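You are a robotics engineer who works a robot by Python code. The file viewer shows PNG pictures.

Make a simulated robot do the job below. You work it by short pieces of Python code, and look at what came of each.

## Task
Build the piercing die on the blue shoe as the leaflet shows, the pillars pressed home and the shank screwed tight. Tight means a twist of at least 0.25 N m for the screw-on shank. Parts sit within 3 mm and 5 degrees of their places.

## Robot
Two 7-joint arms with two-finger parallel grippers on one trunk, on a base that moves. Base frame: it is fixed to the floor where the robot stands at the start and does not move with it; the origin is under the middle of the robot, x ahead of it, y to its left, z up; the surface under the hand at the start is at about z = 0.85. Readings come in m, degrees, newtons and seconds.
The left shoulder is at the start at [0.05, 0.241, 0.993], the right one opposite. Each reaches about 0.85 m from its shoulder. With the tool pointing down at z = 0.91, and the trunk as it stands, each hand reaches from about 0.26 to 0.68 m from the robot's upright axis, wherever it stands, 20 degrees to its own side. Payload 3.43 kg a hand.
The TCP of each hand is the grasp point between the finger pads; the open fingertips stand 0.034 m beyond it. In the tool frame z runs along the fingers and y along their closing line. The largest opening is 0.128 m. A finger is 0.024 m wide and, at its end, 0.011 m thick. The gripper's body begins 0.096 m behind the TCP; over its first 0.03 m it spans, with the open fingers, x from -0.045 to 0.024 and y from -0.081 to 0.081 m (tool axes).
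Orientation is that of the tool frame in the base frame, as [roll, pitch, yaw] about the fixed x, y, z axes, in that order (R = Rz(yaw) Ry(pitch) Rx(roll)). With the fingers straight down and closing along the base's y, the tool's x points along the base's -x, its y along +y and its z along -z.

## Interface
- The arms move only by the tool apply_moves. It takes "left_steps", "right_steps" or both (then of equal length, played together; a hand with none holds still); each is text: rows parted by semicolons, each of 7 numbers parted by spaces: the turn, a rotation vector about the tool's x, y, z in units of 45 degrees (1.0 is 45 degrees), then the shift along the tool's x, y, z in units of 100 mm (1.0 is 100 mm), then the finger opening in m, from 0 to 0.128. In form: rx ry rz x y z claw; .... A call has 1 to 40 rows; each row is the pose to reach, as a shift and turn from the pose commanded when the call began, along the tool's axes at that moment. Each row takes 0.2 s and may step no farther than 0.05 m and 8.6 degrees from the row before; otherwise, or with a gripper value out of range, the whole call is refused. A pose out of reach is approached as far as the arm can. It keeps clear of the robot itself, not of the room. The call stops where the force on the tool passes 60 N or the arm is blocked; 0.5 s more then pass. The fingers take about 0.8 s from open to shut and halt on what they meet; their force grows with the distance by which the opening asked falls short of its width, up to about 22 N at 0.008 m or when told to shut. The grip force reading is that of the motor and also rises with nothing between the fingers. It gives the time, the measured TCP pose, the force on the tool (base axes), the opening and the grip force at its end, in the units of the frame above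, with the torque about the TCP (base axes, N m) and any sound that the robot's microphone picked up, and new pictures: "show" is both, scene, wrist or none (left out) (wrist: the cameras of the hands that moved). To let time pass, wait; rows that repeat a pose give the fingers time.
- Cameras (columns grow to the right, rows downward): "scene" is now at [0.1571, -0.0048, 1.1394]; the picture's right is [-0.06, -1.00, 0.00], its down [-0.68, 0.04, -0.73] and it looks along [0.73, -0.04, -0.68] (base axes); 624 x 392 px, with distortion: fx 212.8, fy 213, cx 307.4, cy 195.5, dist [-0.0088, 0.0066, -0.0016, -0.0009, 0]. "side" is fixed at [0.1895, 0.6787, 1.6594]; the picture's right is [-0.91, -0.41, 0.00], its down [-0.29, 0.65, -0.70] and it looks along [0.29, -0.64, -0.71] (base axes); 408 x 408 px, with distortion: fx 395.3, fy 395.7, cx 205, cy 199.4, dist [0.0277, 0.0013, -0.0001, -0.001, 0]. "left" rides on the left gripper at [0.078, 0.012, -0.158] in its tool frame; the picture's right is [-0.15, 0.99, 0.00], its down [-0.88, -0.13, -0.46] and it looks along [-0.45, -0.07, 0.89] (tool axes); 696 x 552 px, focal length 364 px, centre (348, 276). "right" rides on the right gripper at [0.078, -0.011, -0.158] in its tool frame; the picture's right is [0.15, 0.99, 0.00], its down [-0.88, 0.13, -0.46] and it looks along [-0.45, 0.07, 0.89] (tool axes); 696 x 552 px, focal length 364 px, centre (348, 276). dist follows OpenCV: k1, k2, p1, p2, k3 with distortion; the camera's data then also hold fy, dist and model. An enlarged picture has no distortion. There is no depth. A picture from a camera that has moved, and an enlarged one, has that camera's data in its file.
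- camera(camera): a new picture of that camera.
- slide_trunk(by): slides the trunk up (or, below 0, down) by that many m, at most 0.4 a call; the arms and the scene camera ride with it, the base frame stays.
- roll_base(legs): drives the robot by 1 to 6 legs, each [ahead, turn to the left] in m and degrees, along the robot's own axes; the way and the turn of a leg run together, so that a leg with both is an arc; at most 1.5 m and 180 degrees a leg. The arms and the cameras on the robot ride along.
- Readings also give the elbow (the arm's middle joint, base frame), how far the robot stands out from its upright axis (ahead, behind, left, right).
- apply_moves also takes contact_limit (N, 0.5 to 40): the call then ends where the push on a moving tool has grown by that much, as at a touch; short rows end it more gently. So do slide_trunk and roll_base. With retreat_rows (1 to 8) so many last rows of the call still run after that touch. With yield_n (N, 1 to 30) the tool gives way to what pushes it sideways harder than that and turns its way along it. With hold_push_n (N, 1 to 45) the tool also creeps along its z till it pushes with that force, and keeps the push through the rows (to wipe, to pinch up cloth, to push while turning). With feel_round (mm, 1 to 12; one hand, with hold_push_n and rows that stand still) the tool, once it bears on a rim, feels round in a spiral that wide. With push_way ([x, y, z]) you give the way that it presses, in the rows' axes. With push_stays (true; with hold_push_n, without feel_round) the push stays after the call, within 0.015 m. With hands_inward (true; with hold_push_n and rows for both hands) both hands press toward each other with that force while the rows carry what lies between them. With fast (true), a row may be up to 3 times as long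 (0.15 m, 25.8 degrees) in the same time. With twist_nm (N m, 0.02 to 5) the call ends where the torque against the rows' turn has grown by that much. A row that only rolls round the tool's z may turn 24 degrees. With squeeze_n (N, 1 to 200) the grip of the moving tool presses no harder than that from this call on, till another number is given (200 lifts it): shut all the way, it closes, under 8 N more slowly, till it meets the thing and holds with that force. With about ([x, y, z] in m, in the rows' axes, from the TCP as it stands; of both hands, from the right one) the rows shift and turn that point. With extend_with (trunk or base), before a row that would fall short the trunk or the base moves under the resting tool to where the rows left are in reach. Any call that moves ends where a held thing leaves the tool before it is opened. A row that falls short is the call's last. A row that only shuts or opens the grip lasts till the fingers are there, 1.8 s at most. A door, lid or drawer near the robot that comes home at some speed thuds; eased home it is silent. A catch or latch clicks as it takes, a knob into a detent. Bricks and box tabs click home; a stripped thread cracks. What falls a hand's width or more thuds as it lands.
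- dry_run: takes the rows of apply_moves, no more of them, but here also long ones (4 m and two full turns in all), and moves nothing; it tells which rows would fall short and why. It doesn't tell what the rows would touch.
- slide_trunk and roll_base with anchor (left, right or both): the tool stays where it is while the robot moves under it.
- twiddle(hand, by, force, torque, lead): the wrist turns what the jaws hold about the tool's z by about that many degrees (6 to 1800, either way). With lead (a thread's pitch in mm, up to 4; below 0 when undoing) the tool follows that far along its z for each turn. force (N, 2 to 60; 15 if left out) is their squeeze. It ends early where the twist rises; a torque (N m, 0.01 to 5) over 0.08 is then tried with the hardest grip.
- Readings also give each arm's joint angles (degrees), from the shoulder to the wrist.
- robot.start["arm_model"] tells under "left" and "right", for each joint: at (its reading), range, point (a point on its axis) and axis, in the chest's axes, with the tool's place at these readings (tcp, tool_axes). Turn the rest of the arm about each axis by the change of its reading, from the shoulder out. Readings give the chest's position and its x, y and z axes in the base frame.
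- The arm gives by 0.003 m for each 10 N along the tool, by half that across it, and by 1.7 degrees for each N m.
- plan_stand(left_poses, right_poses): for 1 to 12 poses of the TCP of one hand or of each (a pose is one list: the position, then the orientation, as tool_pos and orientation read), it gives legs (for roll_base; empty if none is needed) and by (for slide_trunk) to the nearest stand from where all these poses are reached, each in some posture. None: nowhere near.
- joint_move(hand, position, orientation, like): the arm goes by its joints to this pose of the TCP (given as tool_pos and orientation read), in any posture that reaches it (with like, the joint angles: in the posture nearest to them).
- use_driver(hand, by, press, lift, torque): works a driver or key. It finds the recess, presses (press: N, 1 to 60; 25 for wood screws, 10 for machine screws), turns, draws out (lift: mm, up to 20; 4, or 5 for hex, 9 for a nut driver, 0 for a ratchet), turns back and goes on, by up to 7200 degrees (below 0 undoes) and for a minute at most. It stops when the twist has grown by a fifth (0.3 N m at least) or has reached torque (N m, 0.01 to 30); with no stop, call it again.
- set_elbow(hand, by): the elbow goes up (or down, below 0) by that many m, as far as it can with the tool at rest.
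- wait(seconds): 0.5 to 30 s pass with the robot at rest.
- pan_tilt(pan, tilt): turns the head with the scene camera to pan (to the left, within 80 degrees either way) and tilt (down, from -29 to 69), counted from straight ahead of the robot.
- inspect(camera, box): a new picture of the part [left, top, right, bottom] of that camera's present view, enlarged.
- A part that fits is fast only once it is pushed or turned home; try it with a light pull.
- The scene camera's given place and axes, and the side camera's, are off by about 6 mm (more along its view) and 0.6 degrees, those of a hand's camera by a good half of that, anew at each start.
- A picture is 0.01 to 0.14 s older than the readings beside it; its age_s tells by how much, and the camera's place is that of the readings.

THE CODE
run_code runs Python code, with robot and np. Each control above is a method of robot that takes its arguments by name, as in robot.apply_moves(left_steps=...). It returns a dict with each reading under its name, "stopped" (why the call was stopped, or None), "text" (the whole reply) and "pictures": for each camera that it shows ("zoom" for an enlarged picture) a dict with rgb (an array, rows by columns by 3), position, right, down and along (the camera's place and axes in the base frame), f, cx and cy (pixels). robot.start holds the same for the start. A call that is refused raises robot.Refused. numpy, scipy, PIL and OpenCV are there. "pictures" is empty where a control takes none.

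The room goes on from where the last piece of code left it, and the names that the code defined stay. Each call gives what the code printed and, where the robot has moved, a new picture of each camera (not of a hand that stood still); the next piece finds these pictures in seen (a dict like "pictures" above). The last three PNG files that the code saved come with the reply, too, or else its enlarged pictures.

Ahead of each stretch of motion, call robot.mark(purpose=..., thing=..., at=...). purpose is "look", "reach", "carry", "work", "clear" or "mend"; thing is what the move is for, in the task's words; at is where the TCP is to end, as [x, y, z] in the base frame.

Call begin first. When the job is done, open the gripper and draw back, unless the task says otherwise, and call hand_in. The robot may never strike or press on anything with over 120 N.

Request:
begin()

```text
The code runs in /workdir/runs/start0.
time: 0.0
left_tool_pos: [0.305, 0.0258, 1.1829]
left_orientation: [-179.9, 0.2, 180.0]
left_ft_force: [-0.3, 0.4, -0.3]
left_moment: [0.0, -0.01, 0.01]
left_finger_gap: 0.1282
left_grip_force: 0.1
left_joint angles: [156.6, 6.6, -103.2, 62.9, -27.1, 115.2, -116.7]
left_elbow: [0.1757, 0.2585, 1.2747]
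right_tool_pos: [0.3056, -0.2119, 1.1044]
right_orientation: [179.9, 0.0, -179.9]
right_ft_force: [-0.6, -0.2, 0.7]
right_moment: [0.01, -0.01, 0.0]
right_finger_gap: 0.128
right_grip_force: 0.1
right_joint angles: [150.5, 43.3, -99.3, 97.2, -40.1, 115.2, -118.2]
right_elbow: [0.1706, -0.4394, 1.2001]
trunk travel left (down, up): [-0.164, 0.237]
robot x, y, heading: [-0.0001, 0.0001, 0.1]
stands out: [0.353, 0.28, 0.327, 0.506]
chest position: [-0.0004, -0.0004, 0.9929]
chest axes: [[1.0, 0.0, 0.0], [0.0, 1.0, 0.0], [0.0, 0.0, 1.0]]
head pan, tilt: [-3.2, 42.9]
at 0 s; pictures: scene, right, left, side
```

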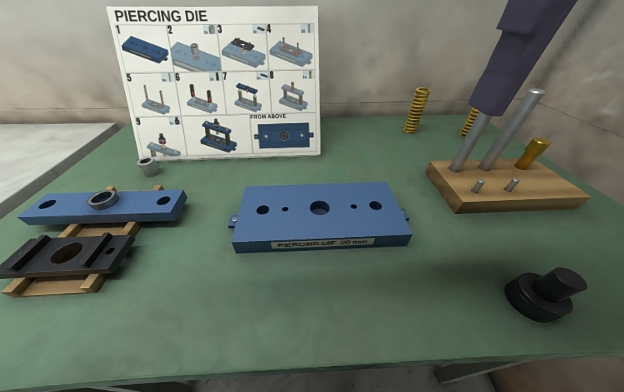

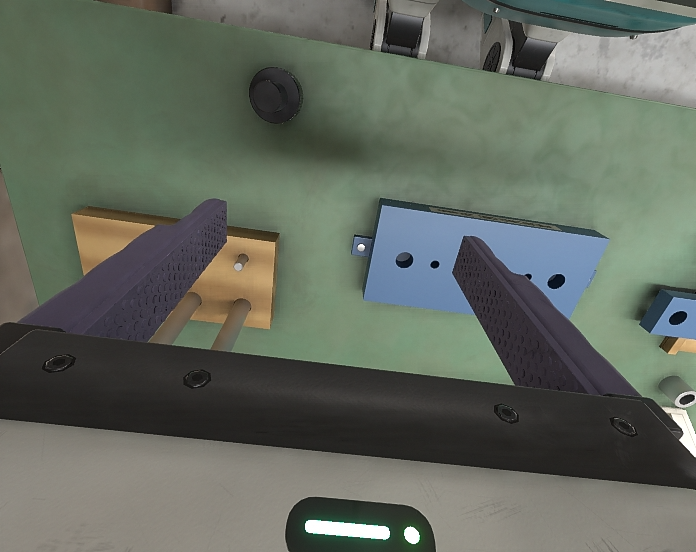

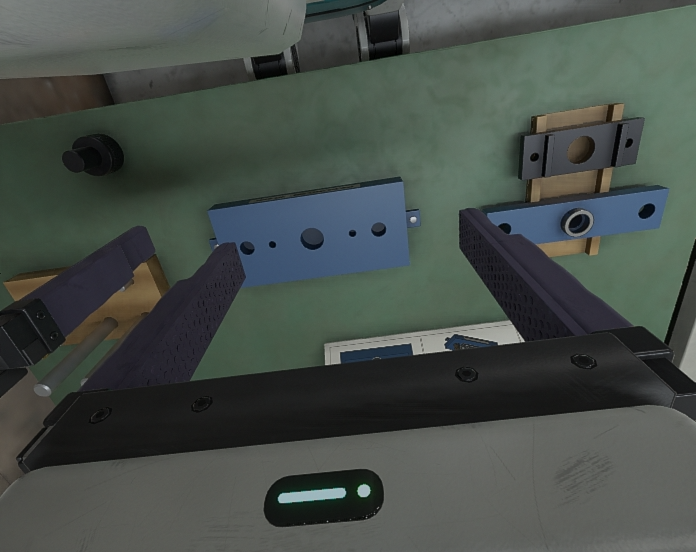

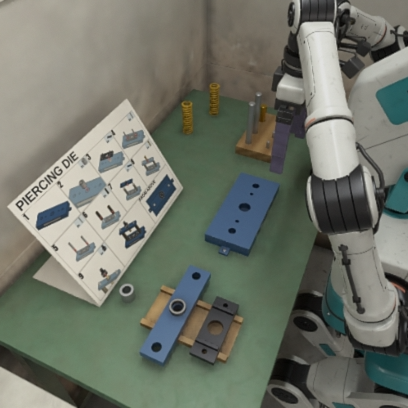

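```python
from PIL import Image
import cv2
def save(p,name,s=1):
    im=Image.fromarray(p['rgb'] if isinstance(p,dict) else p)
    if s!=1: im=im.resize((int(im.width*s),int(im.height*s)),Image.LANCZOS)
    im.save(name)
def zoom(cam,box,name=None):
    r=robot.inspect(camera=cam,box=list(box)); p=r['pictures']['zoom']
    if name: save(p,name)
    return p
z1=zoom('scene',[105,0,225,80],'a.png')
z2=zoom('scene',[210,0,330,80],'b.png')
z3=zoom('scene',[100,0,330,165],'c.png')
print({k:(v if k!='rgb' else v.shape) for k,v in z1.items()})
print(robot.start.keys()); print(robot.start['arm_model'])
```

```text
{'position': array([ 0.1571, -0.0048,  1.1394]), 'right': array([-0.0551, -0.9985,  0.    ]), 'down': array([-0.6792,  0.0375, -0.733 ]), 'along': array([ 0.7319, -0.0404, -0.6802]), 'f': 1032.9, 'cx': 1000.9, 'cy': 945.3, 'age_s': 0.025, 'rgb': (388, 624, 3)}
dict_keys(['stopped', 'text', 'time', 'left_tool_pos', 'left_orientation', 'left_ft_force', 'left_moment', 'left_finger_gap', 'left_grip_force', 'left_joint angles', 'left_elbow', 'right_tool_pos', 'right_orientation', 'right_ft_force', 'right_moment', 'right_finger_gap', 'right_grip_force', 'right_joint angles', 'right_elbow', 'trunk travel left (down, up)', 'robot x, y, heading', 'stands out', 'chest position', 'chest axes', 'head pan, tilt', 'pictures', 'arm_model'])
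{'left': {'at': [156.65, 6.61, -103.2, 62.91, -27.06, 115.16, -116.68], 'range': [[-66.0, 170.0], [-23.0, 147.0], [-147.0, 147.0], [2.0, 144.0], [-164.0, 164.0], [-115.0, 115.0], [-172.0, 172.0]], 'point': [[0.05, 0.1767, 0.0], [0.05, 0.2411, 0.0], [0.0866, 0.2519, 0.0848], [0.1771, 0.2575, 0.283], [0.2208, 0.1907, 0.34], [0.3035, 0.0258, 0.427], [0.3036, 0.0258, 0.372]], 'axis': [[0.0, -1.0, 0.0], [-0.9181, 0.0, 0.3964], [-0.3938, -0.1152, -0.912], [0.8834, 0.2269, -0.4101], [-0.4056, 0.8085, -0.4264], [0.8935, 0.449, 0.0015], [-0.002, 0.0005, 1.0]], 'slides': [False, False, False, False, False, False, False], 'tcp': [0.304, 0.0257, 0.191], 'tool_axes': [[-1.0, -0.0001, -0.002], [-0.0001, 1.0, -0.0005], [0.002, -0.0005, -1.0]]}, 'right': {'at': [150.46, 43.33, -99.3, 97.17, -40.14, 115.16, -118.15], 'range': [[-66.0, 170.0], [-23.0, 147.0], [-147.0, 147.0], [2.0, 144.0], [-164.0, 164.0], [-115.0, 115.0], [-172.0, 172.0]], 'point': [[0.05, -0.1768, 0.0], [0.05, -0.2412, 0.0], [0.0834, -0.305, 0.0589], [0.1707, -0.4395, 0.2064], [0.2199, -0.3747, 0.2611], [0.3068, -0.212, 0.3481], [0.3069, -0.2119, 0.2931]], 'axis': [[0.0, -1.0, 0.0], [0.87, 0.0, -0.4931], [0.3587, -0.6861, 0.6329], [-0.8038, 0.1176, 0.5831], [0.4261, 0.7979, 0.4264], [-0.8821, 0.4711, -0.0001], [0.0007, 0.0012, -1.0]], 'slides': [False, False, False, False, False, False, False], 'tcp': [0.307, -0.2117, 0.1121], 'tool_axes': [[-1.0, -0.0008, -0.0007], [-0.0008, 1.0, 0.0012], [0.0007, 0.0012, -1.0]]}}
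at 0 s; pictures: a.png, b.png, c.png
```

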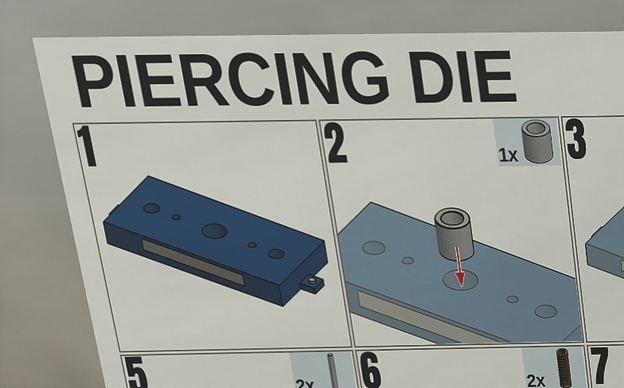

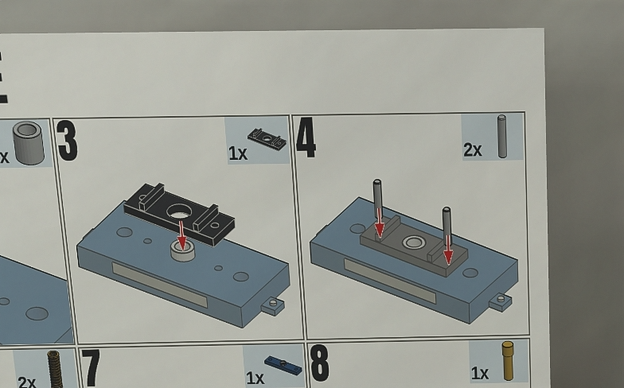

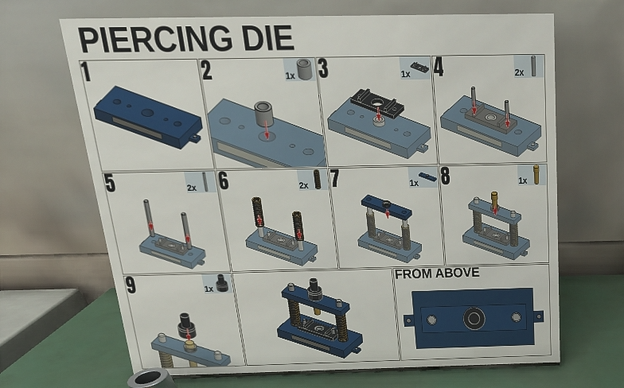

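```python
z1=zoom('scene',[122,68,225,120]);save(z1,'a.png',1.6)
z2=zoom('scene',[218,66,322,118]);save(z2,'b.png',1.6)
z3=zoom('scene',[128,108,255,162]);save(z3,'c.png',1.6)
```

```text
at 0 s; pictures: a.png, b.png, c.png
```

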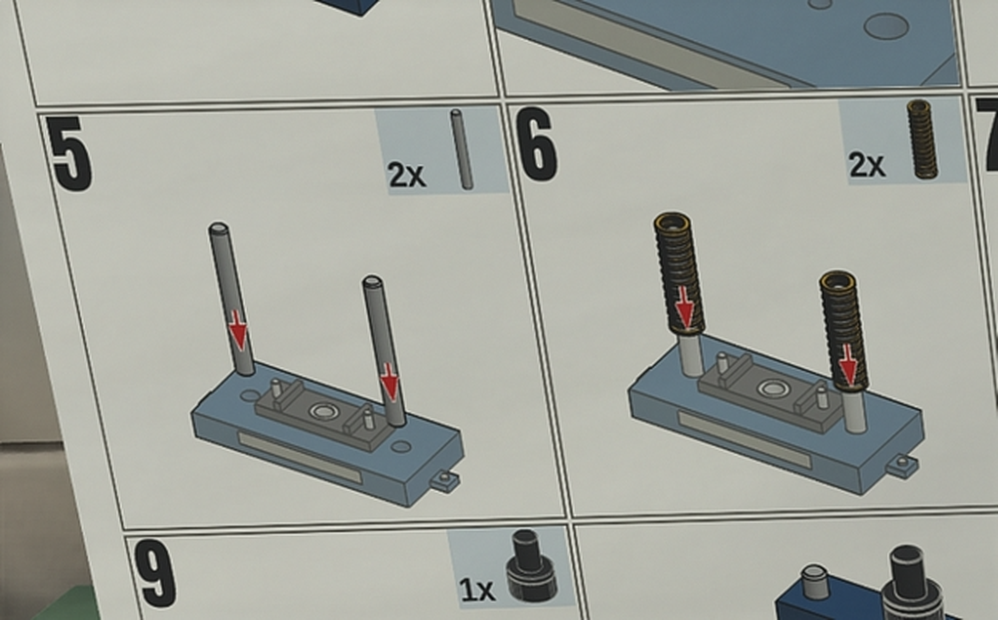

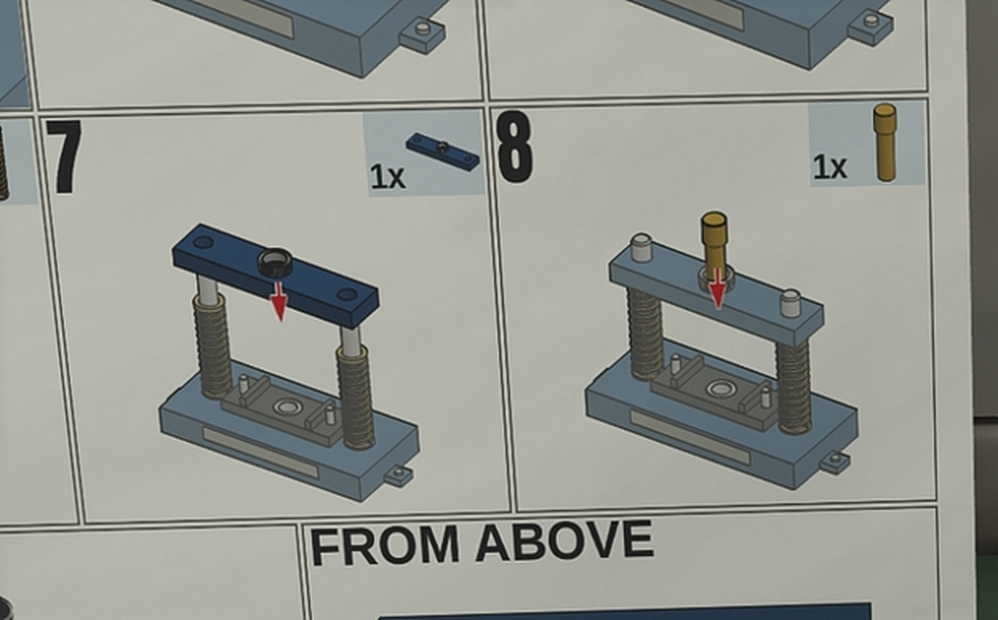

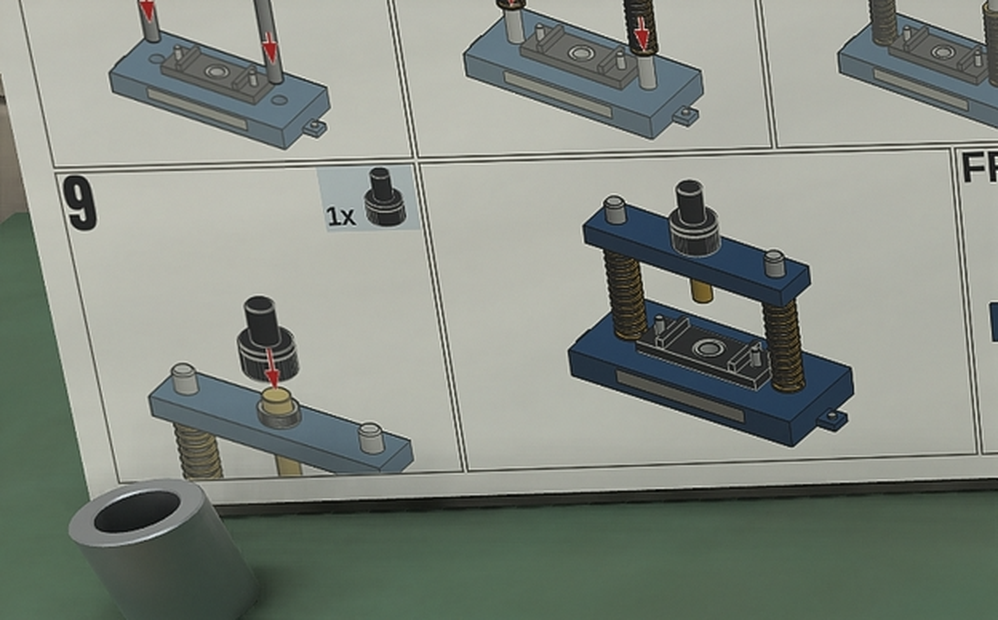

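```python
z1=zoom('scene',[0,150,200,300]);save(z1,'a.png',1.6)
z2=zoom('scene',[400,75,600,220]);save(z2,'b.png',1.6)
z3=zoom('scene',[220,165,420,265]);save(z3,'c.png',1.6)
```

```text
at 0 s; pictures: a.png, b.png, c.png
```

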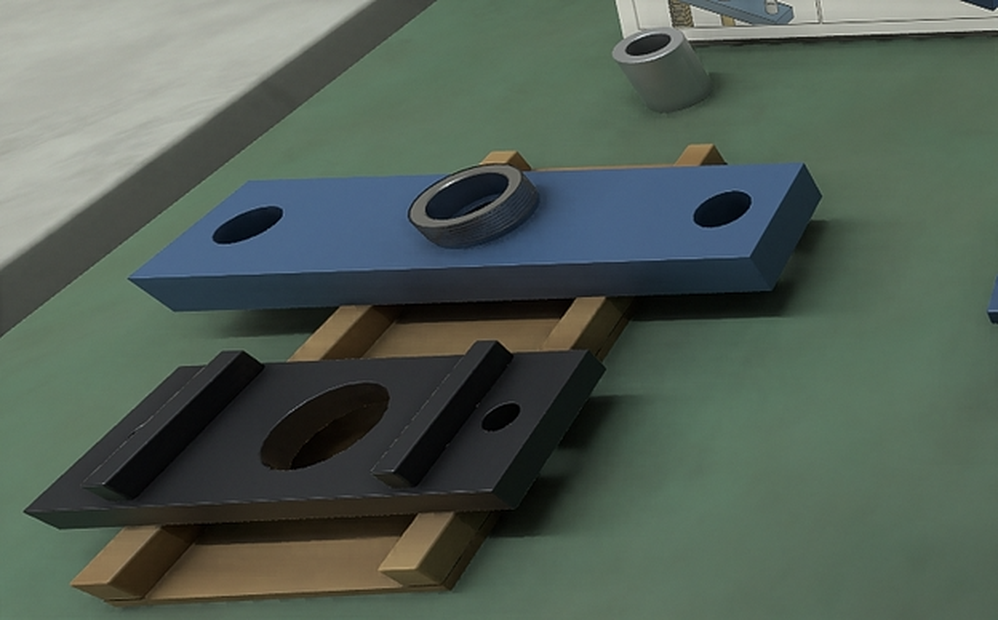

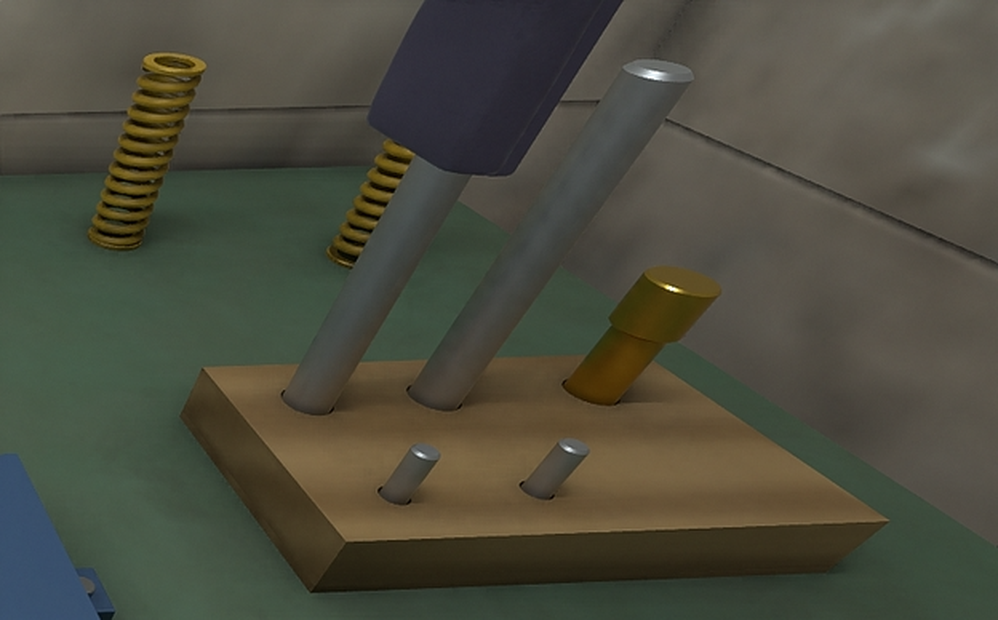

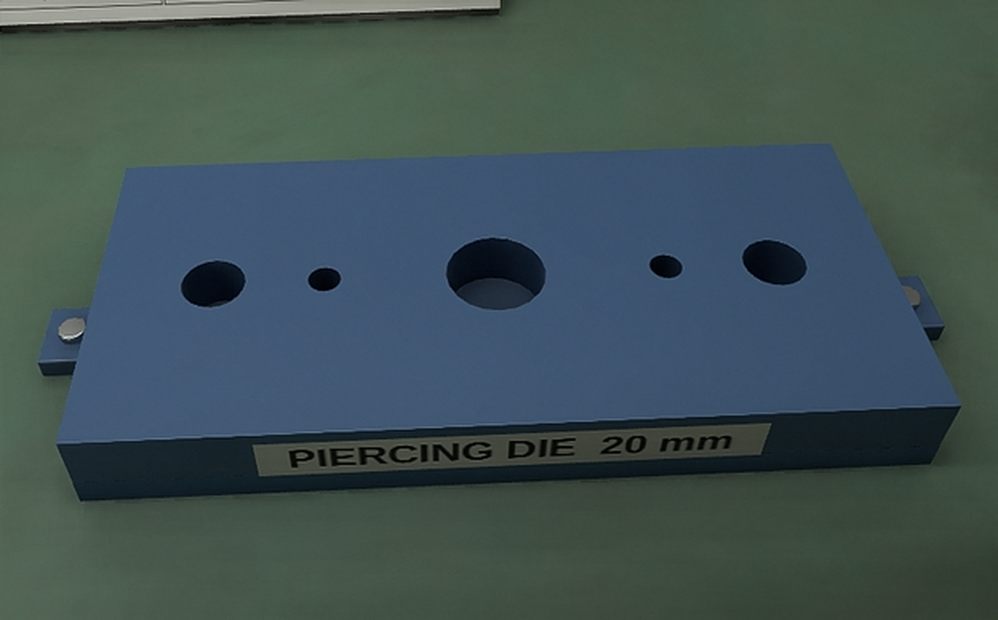

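```python
Z={}
Z['s_left']=z1;Z['s_block']=z2;Z['s_shoe']=z3
Z['l_shoe']=zoom('left',[200,150,430,310],'a.png')
Z['l_plates']=zoom('left',[470,90,680,265],'b.png')
Z['r_shoe']=zoom('right',[345,180,620,330],'c.png')
for k,p in Z.items(): print(k,{kk:(v if kk!='rgb' else v.shape) for kk,v in p.items()})
for k,p in robot.start['pictures'].items(): print(k,{kk:(v if kk!='rgb' else v.shape) for kk,v in p.items()})
```

```text
s_left {'position': array([ 0.1571, -0.0048,  1.1394]), 'right': array([-0.0551, -0.9985,  0.    ]), 'down': array([-0.6792,  0.0375, -0.733 ]), 'along': array([ 0.7319, -0.0404, -0.6802]), 'f': 550.0, 'cx': 823.8, 'cy': 117.2, 'age_s': 0.025, 'rgb': (388, 624, 3)}
s_block {'position': array([ 0.1571, -0.0048,  1.1394]), 'right': array([-0.0551, -0.9985,  0.    ]), 'down': array([-0.6792,  0.0375, -0.733 ]), 'along': array([ 0.7319, -0.0404, -0.6802]), 'f': 568.0, 'cx': -201.5, 'cy': 321.4, 'age_s': 0.025, 'rgb': (388, 624, 3)}
s_shoe {'position': array([ 0.1571, -0.0048,  1.1394]), 'right': array([-0.0551, -0.9985,  0.    ]), 'down': array([-0.6792,  0.0375, -0.733 ]), 'along': array([ 0.7319, -0.0404, -0.6802]), 'f': 661.3, 'cx': 272.1, 'cy': 133.0, 'age_s': 0.025, 'rgb': (388, 624, 3)}
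l_shoe {'position': array([0.226 , 0.0375, 1.34  ]), 'right': array([1.470e-01, 9.891e-01, 2.000e-04]), 'down': array([ 0.8798, -0.1307,  0.4569]), 'along': array([ 0.452 , -0.0669, -0.8895]), 'f': 1102.4, 'cx': 447.9, 'cy': 415.2, 'age_s': 0.044, 'rgb': (552, 696, 3)}
l_plates {'position': array([0.226 , 0.0375, 1.34  ]), 'right': array([1.470e-01, 9.891e-01, 2.000e-04]), 'down': array([ 0.8798, -0.1307,  0.4569]), 'along': array([ 0.452 , -0.0669, -0.8895]), 'f': 1149.2, 'cx': -368.0, 'cy': 586.7, 'age_s': 0.044, 'rgb': (552, 696, 3)}
r_shoe {'position': array([ 0.2304, -0.2223,  1.2626]), 'right': array([-1.465e-01,  9.892e-01,  6.000e-04]), 'down': array([0.8801, 0.1301, 0.4567]), 'along': array([ 0.4517,  0.0674, -0.8896]), 'f': 922.0, 'cx': 7.6, 'cy': 329.1, 'age_s': 0.026, 'rgb': (552, 696, 3)}
scene {'position': array([ 0.1571, -0.0048,  1.1394]), 'right': array([-0.0551, -0.9985,  0.    ]), 'down': array([-0.6792,  0.0375, -0.733 ]), 'along': array([ 0.7319, -0.0404, -0.6802]), 'f': 212.8, 'cx': 307.4, 'cy': 195.5, 'fy': 213.0, 'dist': array([-0.0088,  0.0066, -0.0016, -0.0009,  0.    ]), 'model': 'radial', 'age_s': 0.025, 'rgb': (392, 624, 3)}
right {'position': array([ 0.2304, -0.2223,  1.2626]), 'right': array([-1.465e-01,  9.892e-01,  6.000e-04]), 'down': array([0.8801, 0.1301, 0.4567]), 'along': array([ 0.4517,  0.0674, -0.8896]), 'f': 364.3, 'cx': 348.0, 'cy': 276.0, 'age_s': 0.026, 'rgb': (552, 696, 3)}
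left {'position': array([0.226 , 0.0375, 1.34  ]), 'right': array([1.470e-01, 9.891e-01, 2.000e-04]), 'down': array([ 0.8798, -0.1307,  0.4569]), 'along': array([ 0.452 , -0.0669, -0.8895]), 'f': 364.3, 'cx': 348.0, 'cy': 276.0, 'age_s': 0.044, 'rgb': (552, 696, 3)}
side {'position': array([0.1895, 0.6787, 1.6594]), 'right': array([-0.9118, -0.4107,  0.    ]), 'down': array([-0.2924,  0.6492, -0.7022]), 'along': array([ 0.2884, -0.6402, -0.712 ]), 'f': 395.3, 'cx': 205.0, 'cy': 199.4, 'fy': 395.7, 'dist': array([ 0.0277,  0.0013, -0.0001, -0.001 ,  0.    ]), 'model': 'radial', 'age_s': 0.023, 'rgb': (408, 408, 3)}
at 0 s; pictures: a.png, b.png, c.png
```

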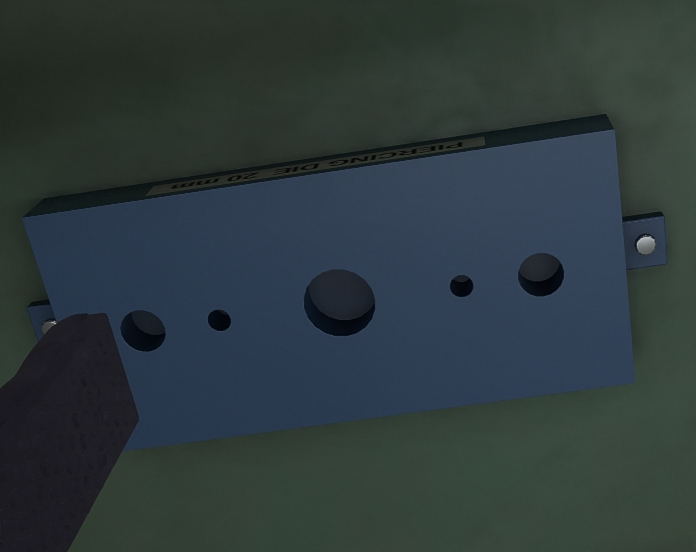

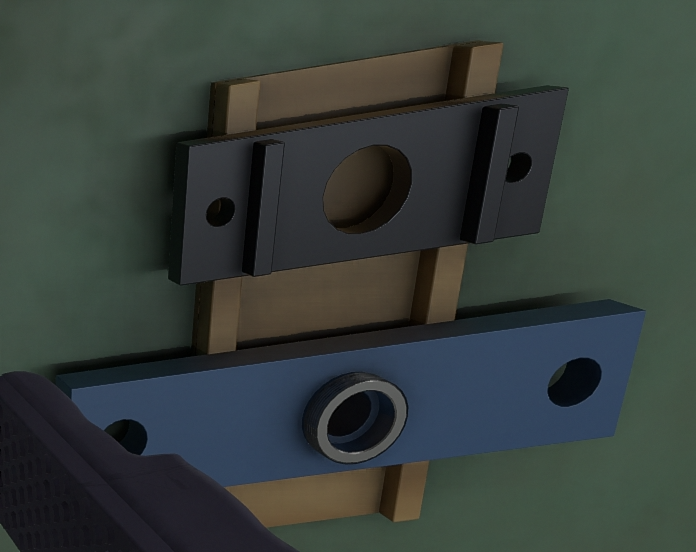

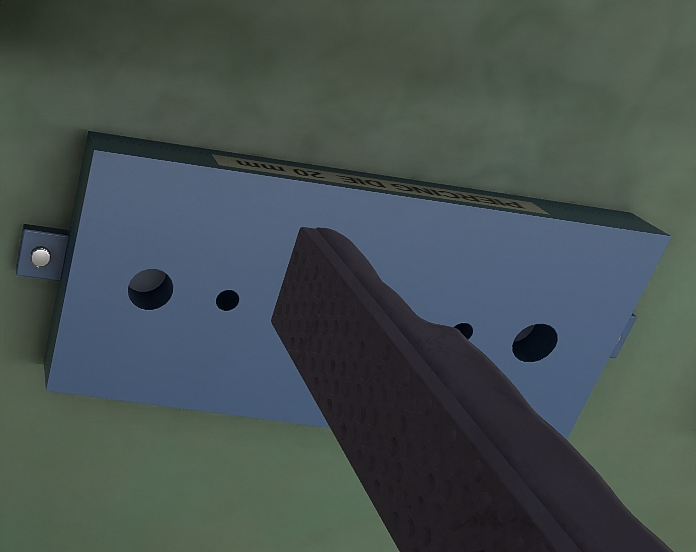

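```python
Z['d_block']=zoom('side',[175,70,285,180]);save(Z['d_block'],'a.png',2)
Z['d_shoe']=zoom('side',[192,165,292,265]);save(Z['d_shoe'],'b.png',2)
Z['d_plates']=zoom('side',[112,250,252,390]);save(Z['d_plates'],'c.png',2)
```

```text
at 0 s; pictures: a.png, b.png, c.png
```

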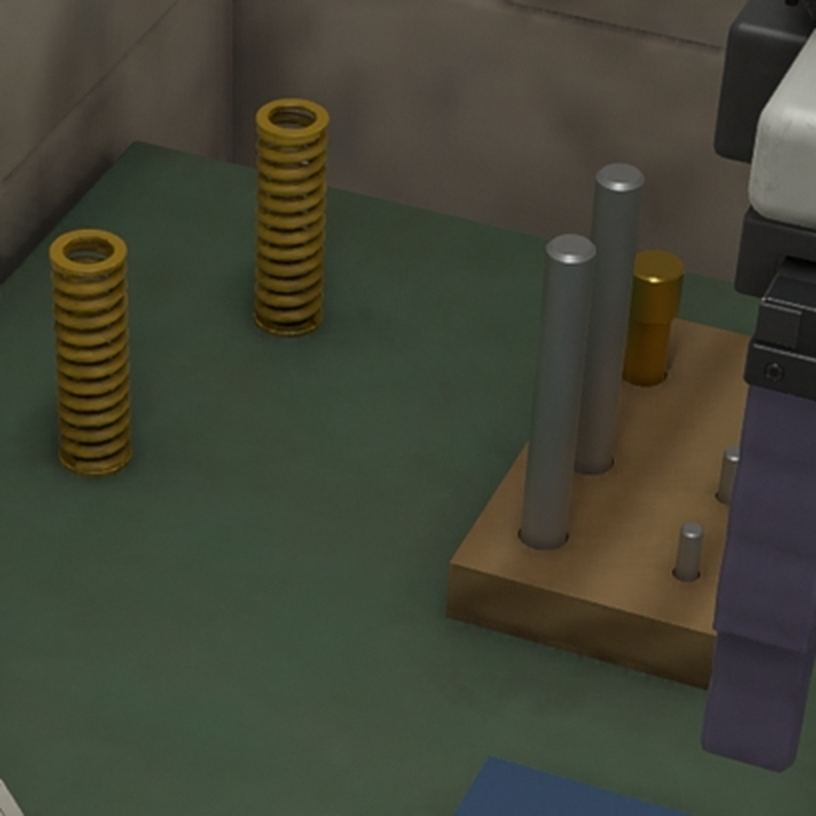

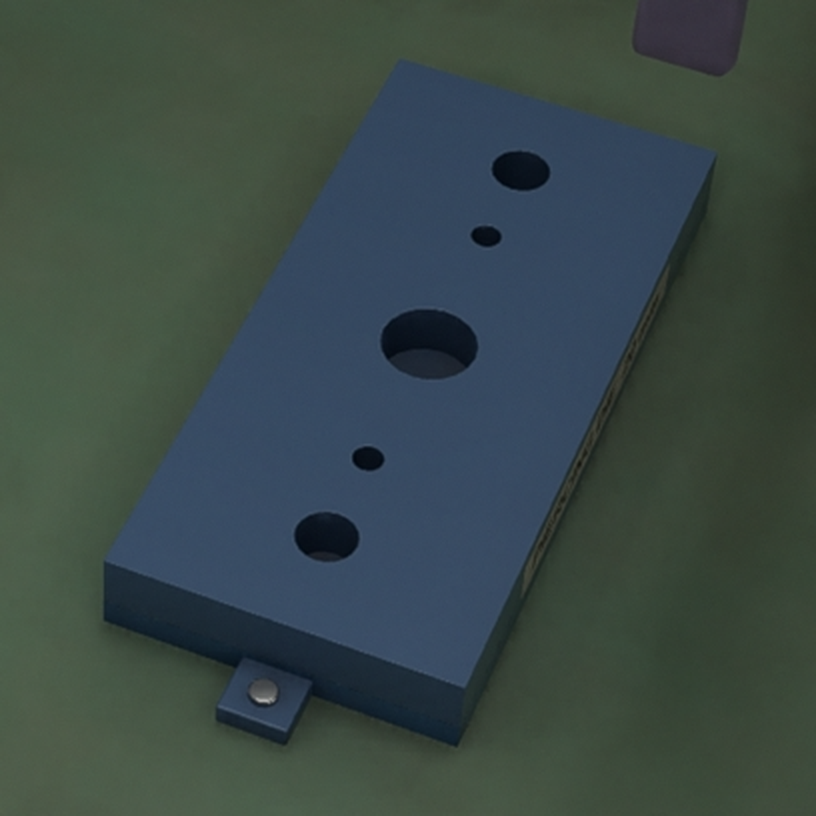

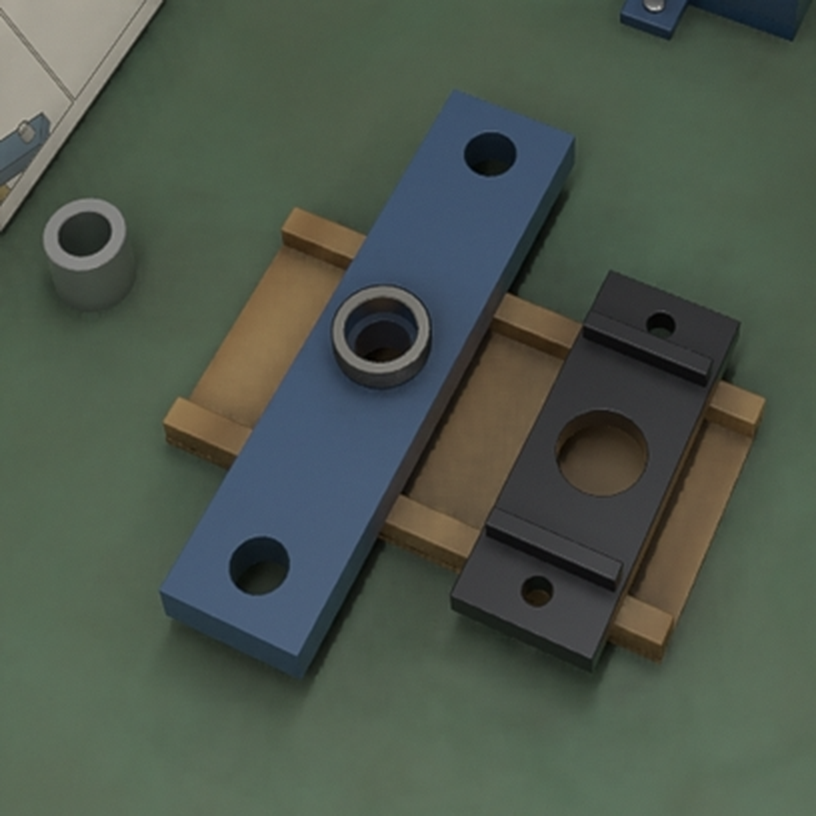

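```python
Z['r_block']=zoom('right',[60,180,300,360],'a.png')
Z['r_shank']=zoom('right',[215,45,335,145],'b.png')
Z['r_button']=zoom('right',[576,280,696,420],'c.png')
```

```text
at 0 s; pictures: a.png, b.png, c.png
```

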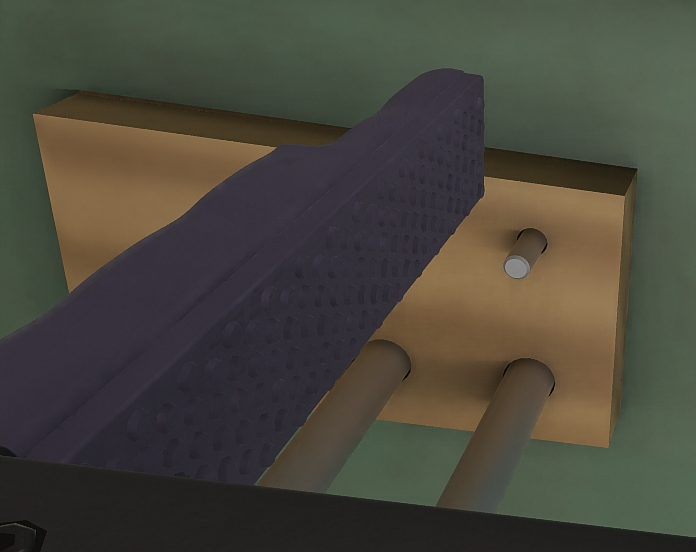

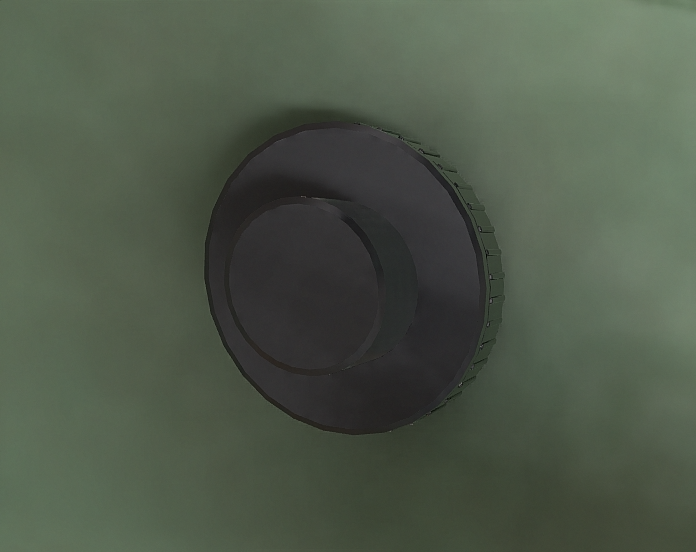

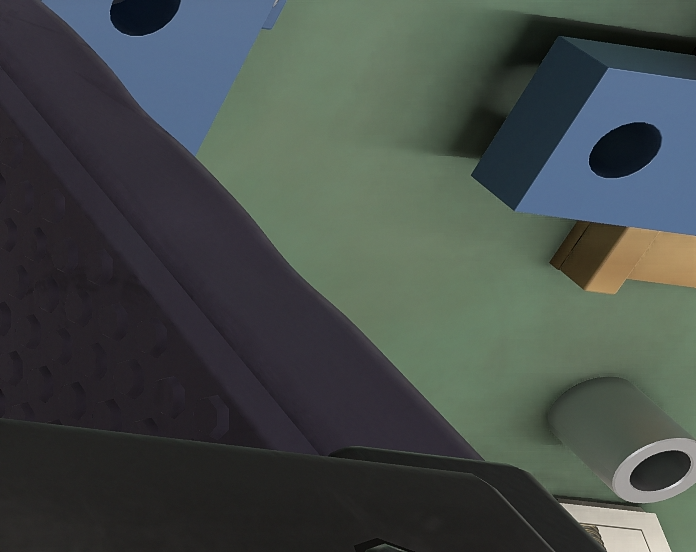

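```python
Z['l_block']=zoom('left',[0,240,200,410],'a.png')
Z['l_shank']=zoom('left',[35,110,155,200],'b.png')
Z['s_shank']=zoom('scene',[490,255,600,330]);save(Z['s_shank'],'c.png',1.6)
```

```text
at 0 s; pictures: a.png, b.png, c.png
```

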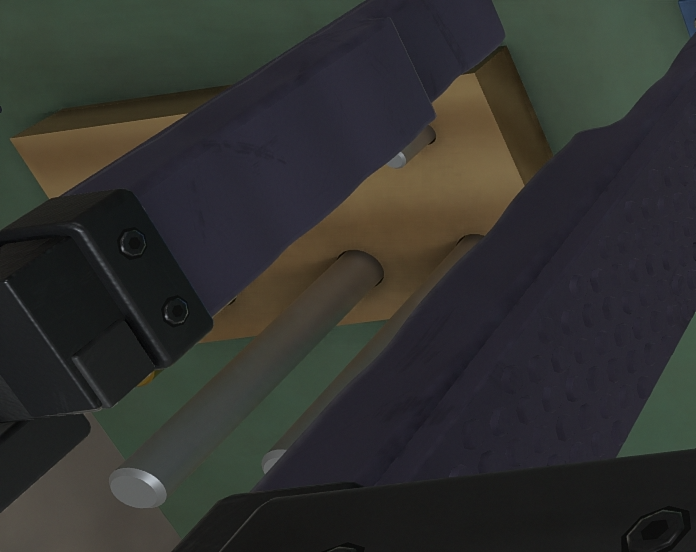

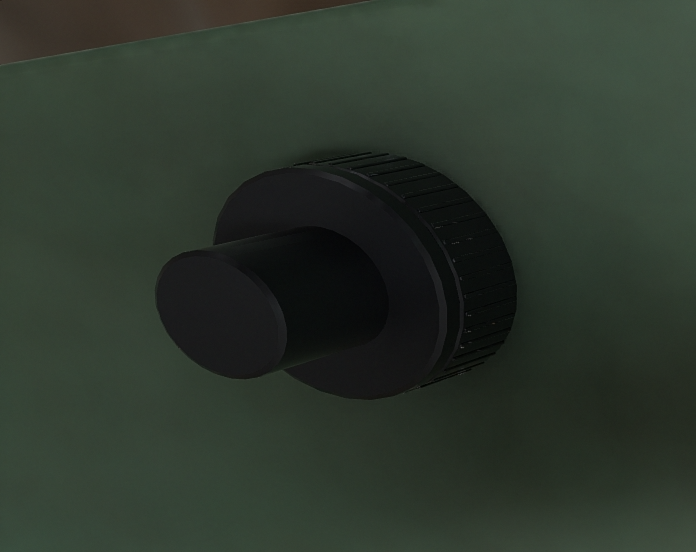

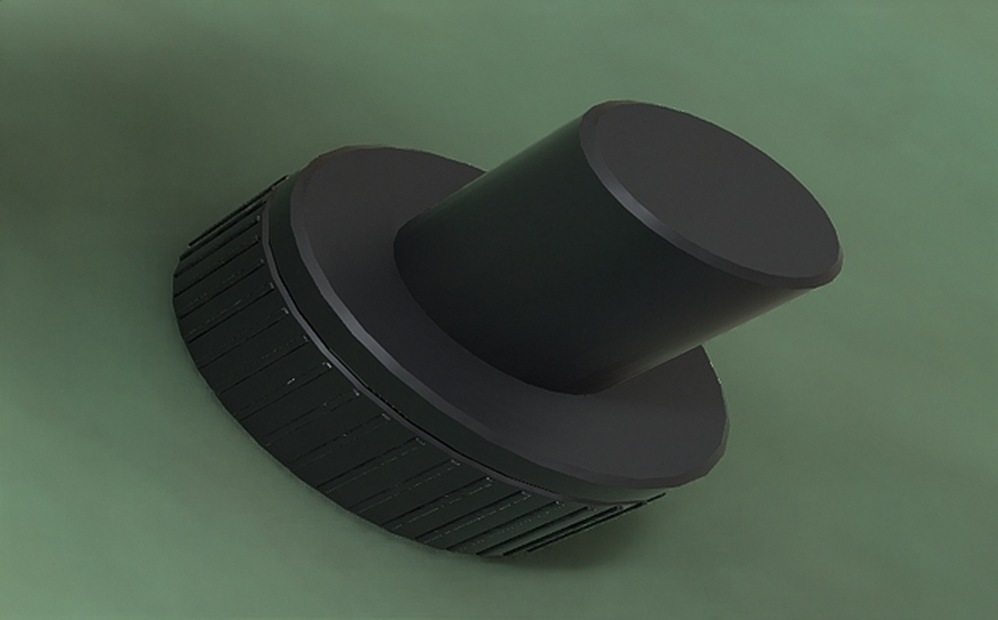

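```python
from scipy.optimize import least_squares
from scipy.spatial.transform import Rotation as Rot
SC={'s':1.6,'l':1,'r':1,'d':2}
OBS={
's_shoe':dict(sFL=(126,168),sFR=(832,144),sNR=(960,405),sNL=(57,443),sNLb=(80,500),sNRb=(930,464),PL=(213,284),DL=(324,279),C=(496,273),DR=(666,266),PR=(774.5,262)),
'l_shoe':dict(sNR=(24,217),sNL=(614,129),sFL=(634,382),sNLb=(607,114),sNRb=(43,199),PR=(143,330.5),DR=(219,320),C=(339.5,302.5),DL=(461.5,286),PL=(541,274)),
'r_shoe':dict(sNR=(93,150),sNL=(671,236),sFR=(47,390),sNRb=(88,131),sNLb=(631,211),PR=(150.5,289),DR=(227.5,300),PL=(535,342.5)),
'd_shoe':dict(sFR=(401,60),sNR=(717,154),sNL=(465,687),sFL=(105,561),sNLb=(458,746),PR=(521,170.5),DR=(486,236),C=(429,344),DL=(368,458),PL=(326.5,537)),
's_left':dict(tFL=(248,181),tFR=(805,163),tNR=(750,258),tNL=(128,278),tNRb=(773,290),tNLb=(174,311),tFRb=(822,196),tL=(248,224.5),tR=(722,209),boss=(467,195),gFL=(180,367),gFR=(587,350),gNR=(494,491),gNL=(24,511),gC=(325,426),gR=(501,416),btn=(648,45)),
'l_plates':dict(tNR=(72,389),tNL=(645,310),tFL=(613,435),tNLb=(611,300),tNRb=(56,376),tL=(574.5,382),boss=(362,421),gNR=(189,146),gNL=(568,88),gFL=(540,232),gFR=(181,283),gR=(220.5,212),gC=(367.5,189),gL=(516,167)),
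'd_plates':dict(tFR=(455,90),tNR=(575,137),tNL=(298,657),tFL=(161,592),tR=(490,154),tL=(259.5,565.5),boss=(381,329),gFR=(611,271),gNR=(740,321),gNL=(594,657),gFL=(451,597),gR=(661,324),gC=(602,452.5),gL=(537,590.5),btn=(85,234)),
'r_button':dict(tNR=(608,68),tFR=(515,210),tNRb=(561,36),tFRb=(471,175),tR=(625,150),btn=(660,470)),
's_block':dict(bFL=(203,368),bNL=(346,542),bNR=(889,520),bNLb=(311,592),bFLb=(180,414),d1=(425,452),d2=(573,446),p2=(658,68),p1b=(308,401),p2b=(435,396),pu=(682,281),pub=(592,390),sp1=(174,63),sp1b=(116,238),sp2b=(352,255),d1b=(395,494),d2b=(538,489)),
'r_block':dict(bNR=(33,113),bNL=(625,196),bFL=(609,447),bNLb=(637,168),d1=(516,267),p1b=(529,380),p2b=(383,363),d1b=(532,242)),
'l_block':dict(bNR=(10,138),bNL=(474,73),bNLb=(506,46),d1=(395,160),p2=(135,489)),
'd_block':dict(bFL=(451,562),bFLb=(449,615),d1=(692,529),d2=(733,453),p1=(571,246),p2=(620,175),p1b=(543,536),p2b=(591,462),pu=(657,265),pub=(645,374),sp1=(88,249),sp1b=(95,455),sp2=(292,116),sp2b=(288,318),d1b=(686,574)),
'r_shank':dict(sh=(303,287)),'l_shank':dict(sh=(218,315)),'s_shank':dict(sh=(715,190))}
def camRT(p,d=None):
    R=np.array([p['right'],p['down'],p['along']]).T; u,s,vt=np.linalg.svd(R); R=u@vt; t=np.array(p['position'],float)
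    if d is not None:
        t=t+R@d[:3]; R=R@Rot.from_rotvec(d[3:]).as_matrix()
    return R,t
def proj(p,X,d=None):
    R,t=camRT(p,d); q=(np.asarray(X)-t)@R
    return np.stack([p['cx']+p['f']*q[...,0]/q[...,2],p['cy']+p['f']*q[...,1]/q[...,2]],-1)
def ray(p,uv,d=None):
    R,t=camRT(p,d); v=R@np.array([(uv[0]-p['cx'])/p['f'],(uv[1]-p['cy'])/p['f'],1]); return t,v/np.linalg.norm(v)
def onz(p,uv,z,d=None):
    t,v=ray(p,uv,d); return t+v*(z-t[2])/v[2]
names=sorted({n for o in OBS.values() for n in o})
X0={}
for k,o in OBS.items():
    for n,uv in o.items(): X0.setdefault(n,onz(Z[k],np.array(uv)/SC[k[0]],0.88))
cams='slrd'
level=[['sFL','sFR','sNR','sNL','PL','DL','C','DR','PR'],['sNLb','sNRb','bNLb','bFLb'],['tFL','tFR','tNR','tNL','tL','tR'],['gFL','gFR','gNR','gNL','gC','gR','gL'],['bFL','bNL','bNR','p1b','p2b','pub','d1b','d2b'],['p1','p2'],['sp1','sp2'],['sp1b','sp2b'],['d1','d2']]
vert=[('sNL','sNLb'),('sNR','sNRb'),('bNL','bNLb'),('bFL','bFLb'),('sp1','sp1b'),('sp2','sp2b'),('tNR','tNRb'),('tNL','tNLb'),('tFR','tFRb')]
vert2=[('p1','p1b'),('p2','p2b'),('d2','d2b'),('pu','pub')]
def unpack(x): return {c:x[6*i:6*i+6] for i,c in enumerate(cams)},{n:x[24+3*i:27+3*i] for i,n in enumerate(names)}
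def res(x):
    D,X=unpack(x); r=[]
    for k,o in OBS.items():
        P=proj(Z[k],np.array([X[n] for n in o]),D[k[0]]); r+=list(((P-np.array(list(o.values()))/SC[k[0]])*SC[k[0]]/1.0).ravel())
    for c in cams:
        s=1 if c in 'sd' else .55
        r+=list(D[c][:3]/(0.004*s))+list(D[c][3:]/(np.radians(.4)*s))
    for g in level:
        m=np.mean([X[n][2] for n in g]); r+=[(X[n][2]-m)/0.0002 for n in g]
    for a,b in vert: r+=list((X[a]-X[b])[:2]/0.0003)
    for a,b in vert2: r+=list((X[a]-X[b])[:2]/0.003)
    return np.array(r)
sol=least_squares(res,np.r_[np.zeros(24),np.concatenate([X0[n] for n in names])],loss='soft_l1',x_scale=1e-3)
D,X=unpack(sol.x)
np.set_printoptions(precision=4,suppress=True,linewidth=150)
print(np.sqrt(np.mean(sol.fun**2)),np.abs(sol.fun).max())
for c in cams: print(c,D[c][:3]*1000,np.degrees(D[c][3:]))
for n in names: print(n,X[n])
```

```text
0.6572520118737255 4.658111836471103
s [4.4678 4.6303 5.3976] [-0.3958 -0.5439  0.0162]
l [  0.0296   0.562  -10.2478] [ 0.0722 -0.2148  0.1396]
r [1.0497 0.0405 0.9228] [-0.047   0.0205 -0.0764]
d [-0.2388 -0.3731  0.8081] [-0.0156  0.0112 -0.1413]
C [ 0.3949 -0.0389  0.881 ]
DL [0.3952 0.017  0.881 ]
DR [ 0.3949 -0.095   0.881 ]
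PL [0.3951 0.053  0.881 ]
PR [ 0.3947 -0.1309  0.881 ]
bFL [ 0.5136 -0.2791  0.8812]
bFLb [ 0.5136 -0.2792  0.8521]
bNL [ 0.3944 -0.2788  0.8812]
bNLb [ 0.3943 -0.2789  0.852 ]
bNR [ 0.394  -0.4986  0.8812]
boss [0.4194 0.3094 0.8991]
btn [0.5471 0.3123 0.8824]
d1 [ 0.4199 -0.3143  0.9036]
d1b [ 0.4195 -0.314   0.8813]
d2 [ 0.4204 -0.3747  0.9036]
d2b [ 0.4198 -0.3748  0.8812]
gC [0.3304 0.3108 0.8792]
gFL [0.3574 0.3804 0.8791]
gFR [0.3568 0.2413 0.8792]
gL [0.3309 0.3665 0.8792]
gNL [0.3042 0.3798 0.8794]
gNR [0.304  0.2408 0.8792]
gR [0.3308 0.2547 0.8793]
p1 [ 0.4848 -0.3144  1.0241]
p1b [ 0.4842 -0.3141  0.8812]
p2 [ 0.4844 -0.3738  1.0241]
p2b [ 0.4842 -0.3746  0.8813]
pu [ 0.484  -0.4489  0.9382]
pub [ 0.4834 -0.4489  0.8813]
sFL [0.4546 0.0906 0.881 ]
sFR [ 0.4539 -0.1688  0.881 ]
sNL [0.3355 0.0907 0.8811]
sNLb [0.3353 0.0909 0.852 ]
sNR [ 0.3349 -0.1683  0.8809]
sNRb [ 0.3347 -0.1686  0.852 ]
sh [ 0.2471 -0.2889  0.9146]
sp1 [ 0.7058 -0.3226  0.961 ]
sp1b [ 0.7058 -0.3226  0.8519]
sp2 [ 0.6697 -0.4638  0.9611]
sp2b [ 0.6698 -0.4637  0.8519]
tFL [0.4465 0.4228 0.8869]
tFR [0.4453 0.1955 0.8869]
tFRb [0.4454 0.1954 0.8676]
tL [0.4201 0.4012 0.887 ]
tNL [0.3934 0.423  0.8869]
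tNLb [0.3935 0.4231 0.8681]
tNR [0.392  0.1959 0.8869]
tNRb [0.3919 0.1958 0.8679]
tR [0.419  0.2177 0.887 ]
at 0 s; pictures: none, as the robot has not moved
```

```python
from scipy.ndimage import map_coordinates, gaussian_filter
CK={'scene':'s','left':'l','right':'r','side':'d'}
def full(cam): 
    return robot.camera(camera=cam)['pictures'][cam]
def projfull(p,Xw,d=None):
    R,t=camRT(p,d); q=(np.asarray(Xw)-t)@R; x,y=q[0]/q[2],q[1]/q[2]
    if 'dist' in p:
        k1,k2,p1,p2,k3=p['dist']; r2=x*x+y*y; k=1+k1*r2+k2*r2*r2
        x,y=x*k+2*p1*x*y+p2*(r2+2*x*x),y*k+p1*(r2+2*y*y)+2*p2*x*y
    return np.array([p['cx']+p['f']*x,p['cy']+p.get('fy',p['f'])*y])
def zoomat(cam,Xw,k=6,name=None,s=1):
    p=full(cam); H,W=p['rgb'].shape[:2]; u,v=projfull(p,Xw,D[CK[cam]])
    w,h=W/k,H/k; l=np.clip(u-w/2,0,W-w); t=np.clip(v-h/2,0,H-h)
    z=zoom(cam,[float(l),float(t),float(l+w),float(t+h)]); z['cam']=CK[cam]
    if name: save(z,name,s)
    return z
for k in Z: Z[k]['cam']=k[0]
def circ(c,r,a): return np.asarray(c)+r*np.stack([np.cos(a),np.sin(a),0*a],-1)
def edge_search(p,P,N,w,thr=2.0,sig=0.8):
    if p.get('sm') is None: p['sm']=np.stack([gaussian_filter(np.sqrt(p['rgb'][...,i].astype(float)+5)*16,sig) for i in range(3)],-1)
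    s=np.arange(-w-1,w+1.01,0.25); Q=P[:,None,:]+s[None,:,None]*N[:,None,:]
    H,W=p['rgb'].shape[:2]
    I=np.stack([map_coordinates(p['sm'][...,i],[Q[...,1]-.5,Q[...,0]-.5],order=1,mode='nearest') for i in range(3)],-1)
    G=np.linalg.norm(I[:,8:]-I[:,:-8],axis=-1)/2; ss=s[4:-4]
    j=G.argmax(1); g=G.max(1); off=np.zeros(len(P))
    for i in range(len(P)):
        a,b=max(j[i]-5,0),min(j[i]+6,len(ss)); ww=np.clip(G[i,a:b]-0.6*g[i],0,None); off[i]=(ww*ss[a:b]).sum()/(ww.sum()+1e-9)
    ok=(g>thr)&(j>0)&(j<len(ss)-1)&(P[:,0]>w)&(P[:,0]<W-w)&(P[:,1]>w)&(P[:,1]<H-w)
    return P+off[:,None]*N,ok
def circ_edges(p,c,r,w=4,arc=(0,360),n=72,d=None,thr=2.0):
    d=D[p['cam']] if d is None else d
    a=np.radians(np.linspace(arc[0],arc[1],n,endpoint=False)); P=proj(p,circ(c,r,a),d); T=proj(p,circ(c,r,a+1e-3),d)-P
    N=np.stack([T[:,1],-T[:,0]],-1); N/=np.linalg.norm(N,axis=1)[:,None]
    E,ok=edge_search(p,P,N,w,thr); return E[ok]
def backz(p,E,z,d=None):
    d=D[p['cam']] if d is None else d
    R,t=camRT(p,d); E=np.atleast_2d(E); v=np.c_[(E[:,0]-p['cx'])/p['f'],(E[:,1]-p['cy'])/p['f'],np.ones(len(E))]@R.T
    return t+v*((z-t[2])/v[:,2])[:,None]
def fitcirc(p,c,r,ws=(7,4,2.5),arc=(0,360),fixr=False,d=None):
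    c=np.array(c,float)
    for w in ws:
        E=circ_edges(p,c,r,w,arc,d=d); Q=backz(p,E,c[2],d)
        s=least_squares(lambda x:(np.hypot(Q[:,0]-x[0],Q[:,1]-x[1])-(r if fixr else x[2]))*1e4,[c[0],c[1],r],loss='cauchy',f_scale=1.5,x_scale=1e-3)
        c[:2]=s.x[:2]; r=r if fixr else s.x[2]
    return c,r,np.median(np.abs(s.fun))/10,E
HR=dict(PL=.0105,DL=.0055,C=.0165,DR=.0055,PR=.0105,gC=.018,gR=.0055,gL=.0055,tL=.011,tR=.011)
V0={}
for n,r in HR.items():
    for cam in ['scene','left','right','side']:
        if (cam,n) in [('right','C'),('right','DL'),('right','gC'),('right','gR'),('right','gL'),('right','tL'),('scene','gL'),('left','tR')]: continue
        z=zoomat(cam,X[n]); c,rr,e,E=fitcirc(z,X[n],r); V0[cam,n]=(z,E)
        print(n,cam,c,'dia %.2f err %.3f n %d'%(rr*2000,e,len(E)))
z=zoomat('side',X['btn'],6,'a.png',2); print(fitcirc(z,X['btn'],.016,ws=(3,2))[:3]); Z['d_btn']=z
z=zoomat('scene',X['btn'],6,'b.png',1.6); print(fitcirc(z,X['btn'],.016,ws=(3,2))[:3]); Z['s_btn']=z
z=zoomat('scene',X['gR'],6,'c.png',1.6); Z['s_gR']=z
```

```text
PL scene [0.3948 0.0529 0.881 ] dia 20.41 err 0.027 n 72
PL left [0.3953 0.053  0.881 ] dia 20.55 err 0.029 n 72
PL right [0.3953 0.0531 0.881 ] dia 20.50 err 0.031 n 72
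PL side [0.3952 0.0529 0.881 ] dia 20.24 err 0.041 n 72
DL scene [0.3948 0.017  0.881 ] dia 10.45 err 0.019 n 72
DL left [0.3952 0.017  0.881 ] dia 10.58 err 0.016 n 72
DL side [0.3951 0.0169 0.881 ] dia 10.20 err 0.023 n 72
C scene [ 0.3946 -0.039   0.881 ] dia 32.31 err 0.041 n 72
C left [ 0.3951 -0.0389  0.881 ] dia 32.44 err 0.045 n 72
C side [ 0.395 -0.039  0.881] dia 32.15 err 0.045 n 72
DR scene [ 0.3945 -0.0949  0.881 ] dia 10.47 err 0.028 n 72
DR left [ 0.395  -0.0949  0.881 ] dia 10.55 err 0.017 n 72
DR right [ 0.395  -0.0948  0.881 ] dia 10.58 err 0.016 n 72
DR side [ 0.3949 -0.095   0.881 ] dia 10.19 err 0.018 n 72
PR scene [ 0.3945 -0.1309  0.881 ] dia 20.40 err 0.034 n 72
PR left [ 0.3949 -0.1309  0.881 ] dia 20.50 err 0.032 n 72
PR right [ 0.3949 -0.1309  0.881 ] dia 20.59 err 0.040 n 72
PR side [ 0.3949 -0.131   0.881 ] dia 20.13 err 0.033 n 72
gC scene [0.3304 0.3105 0.8792] dia 32.81 err 0.089 n 72
gC left [0.3308 0.3108 0.8792] dia 33.20 err 0.095 n 71
gC side [0.3307 0.3107 0.8792] dia 32.90 err 0.131 n 70
gR scene [0.3302 0.2544 0.8793] dia 10.60 err 0.044 n 72
gR left [0.3307 0.2548 0.8793] dia 11.13 err 0.030 n 72
gR side [0.3305 0.2551 0.8793] dia 10.99 err 0.063 n 72
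gL left [0.3309 0.3667 0.8792] dia 10.91 err 0.058 n 55
gL side [0.3309 0.3668 0.8792] dia 11.12 err 0.045 n 72
tL scene [0.42   0.4012 0.887 ] dia 20.71 err 0.075 n 72
tL left [0.4203 0.4012 0.887 ] dia 20.84 err 0.034 n 72
tL side [0.4201 0.4012 0.887 ] dia 20.80 err 0.033 n 72
tR scene [0.4187 0.2176 0.887 ] dia 20.73 err 0.042 n 72
tR right [0.4191 0.2178 0.887 ] dia 20.88 err 0.033 n 72
tR side [0.4189 0.2175 0.887 ] dia 20.71 err 0.035 n 72
(array([0.5473, 0.3122, 0.8824]), np.float64(0.01575748009236354), np.float64(0.08053611506170406))
(array([0.5474, 0.3124, 0.8824]), np.float64(0.016094519484469733), np.float64(0.10643123748223238))
at 0 s; pictures: a.png, b.png, c.png
```

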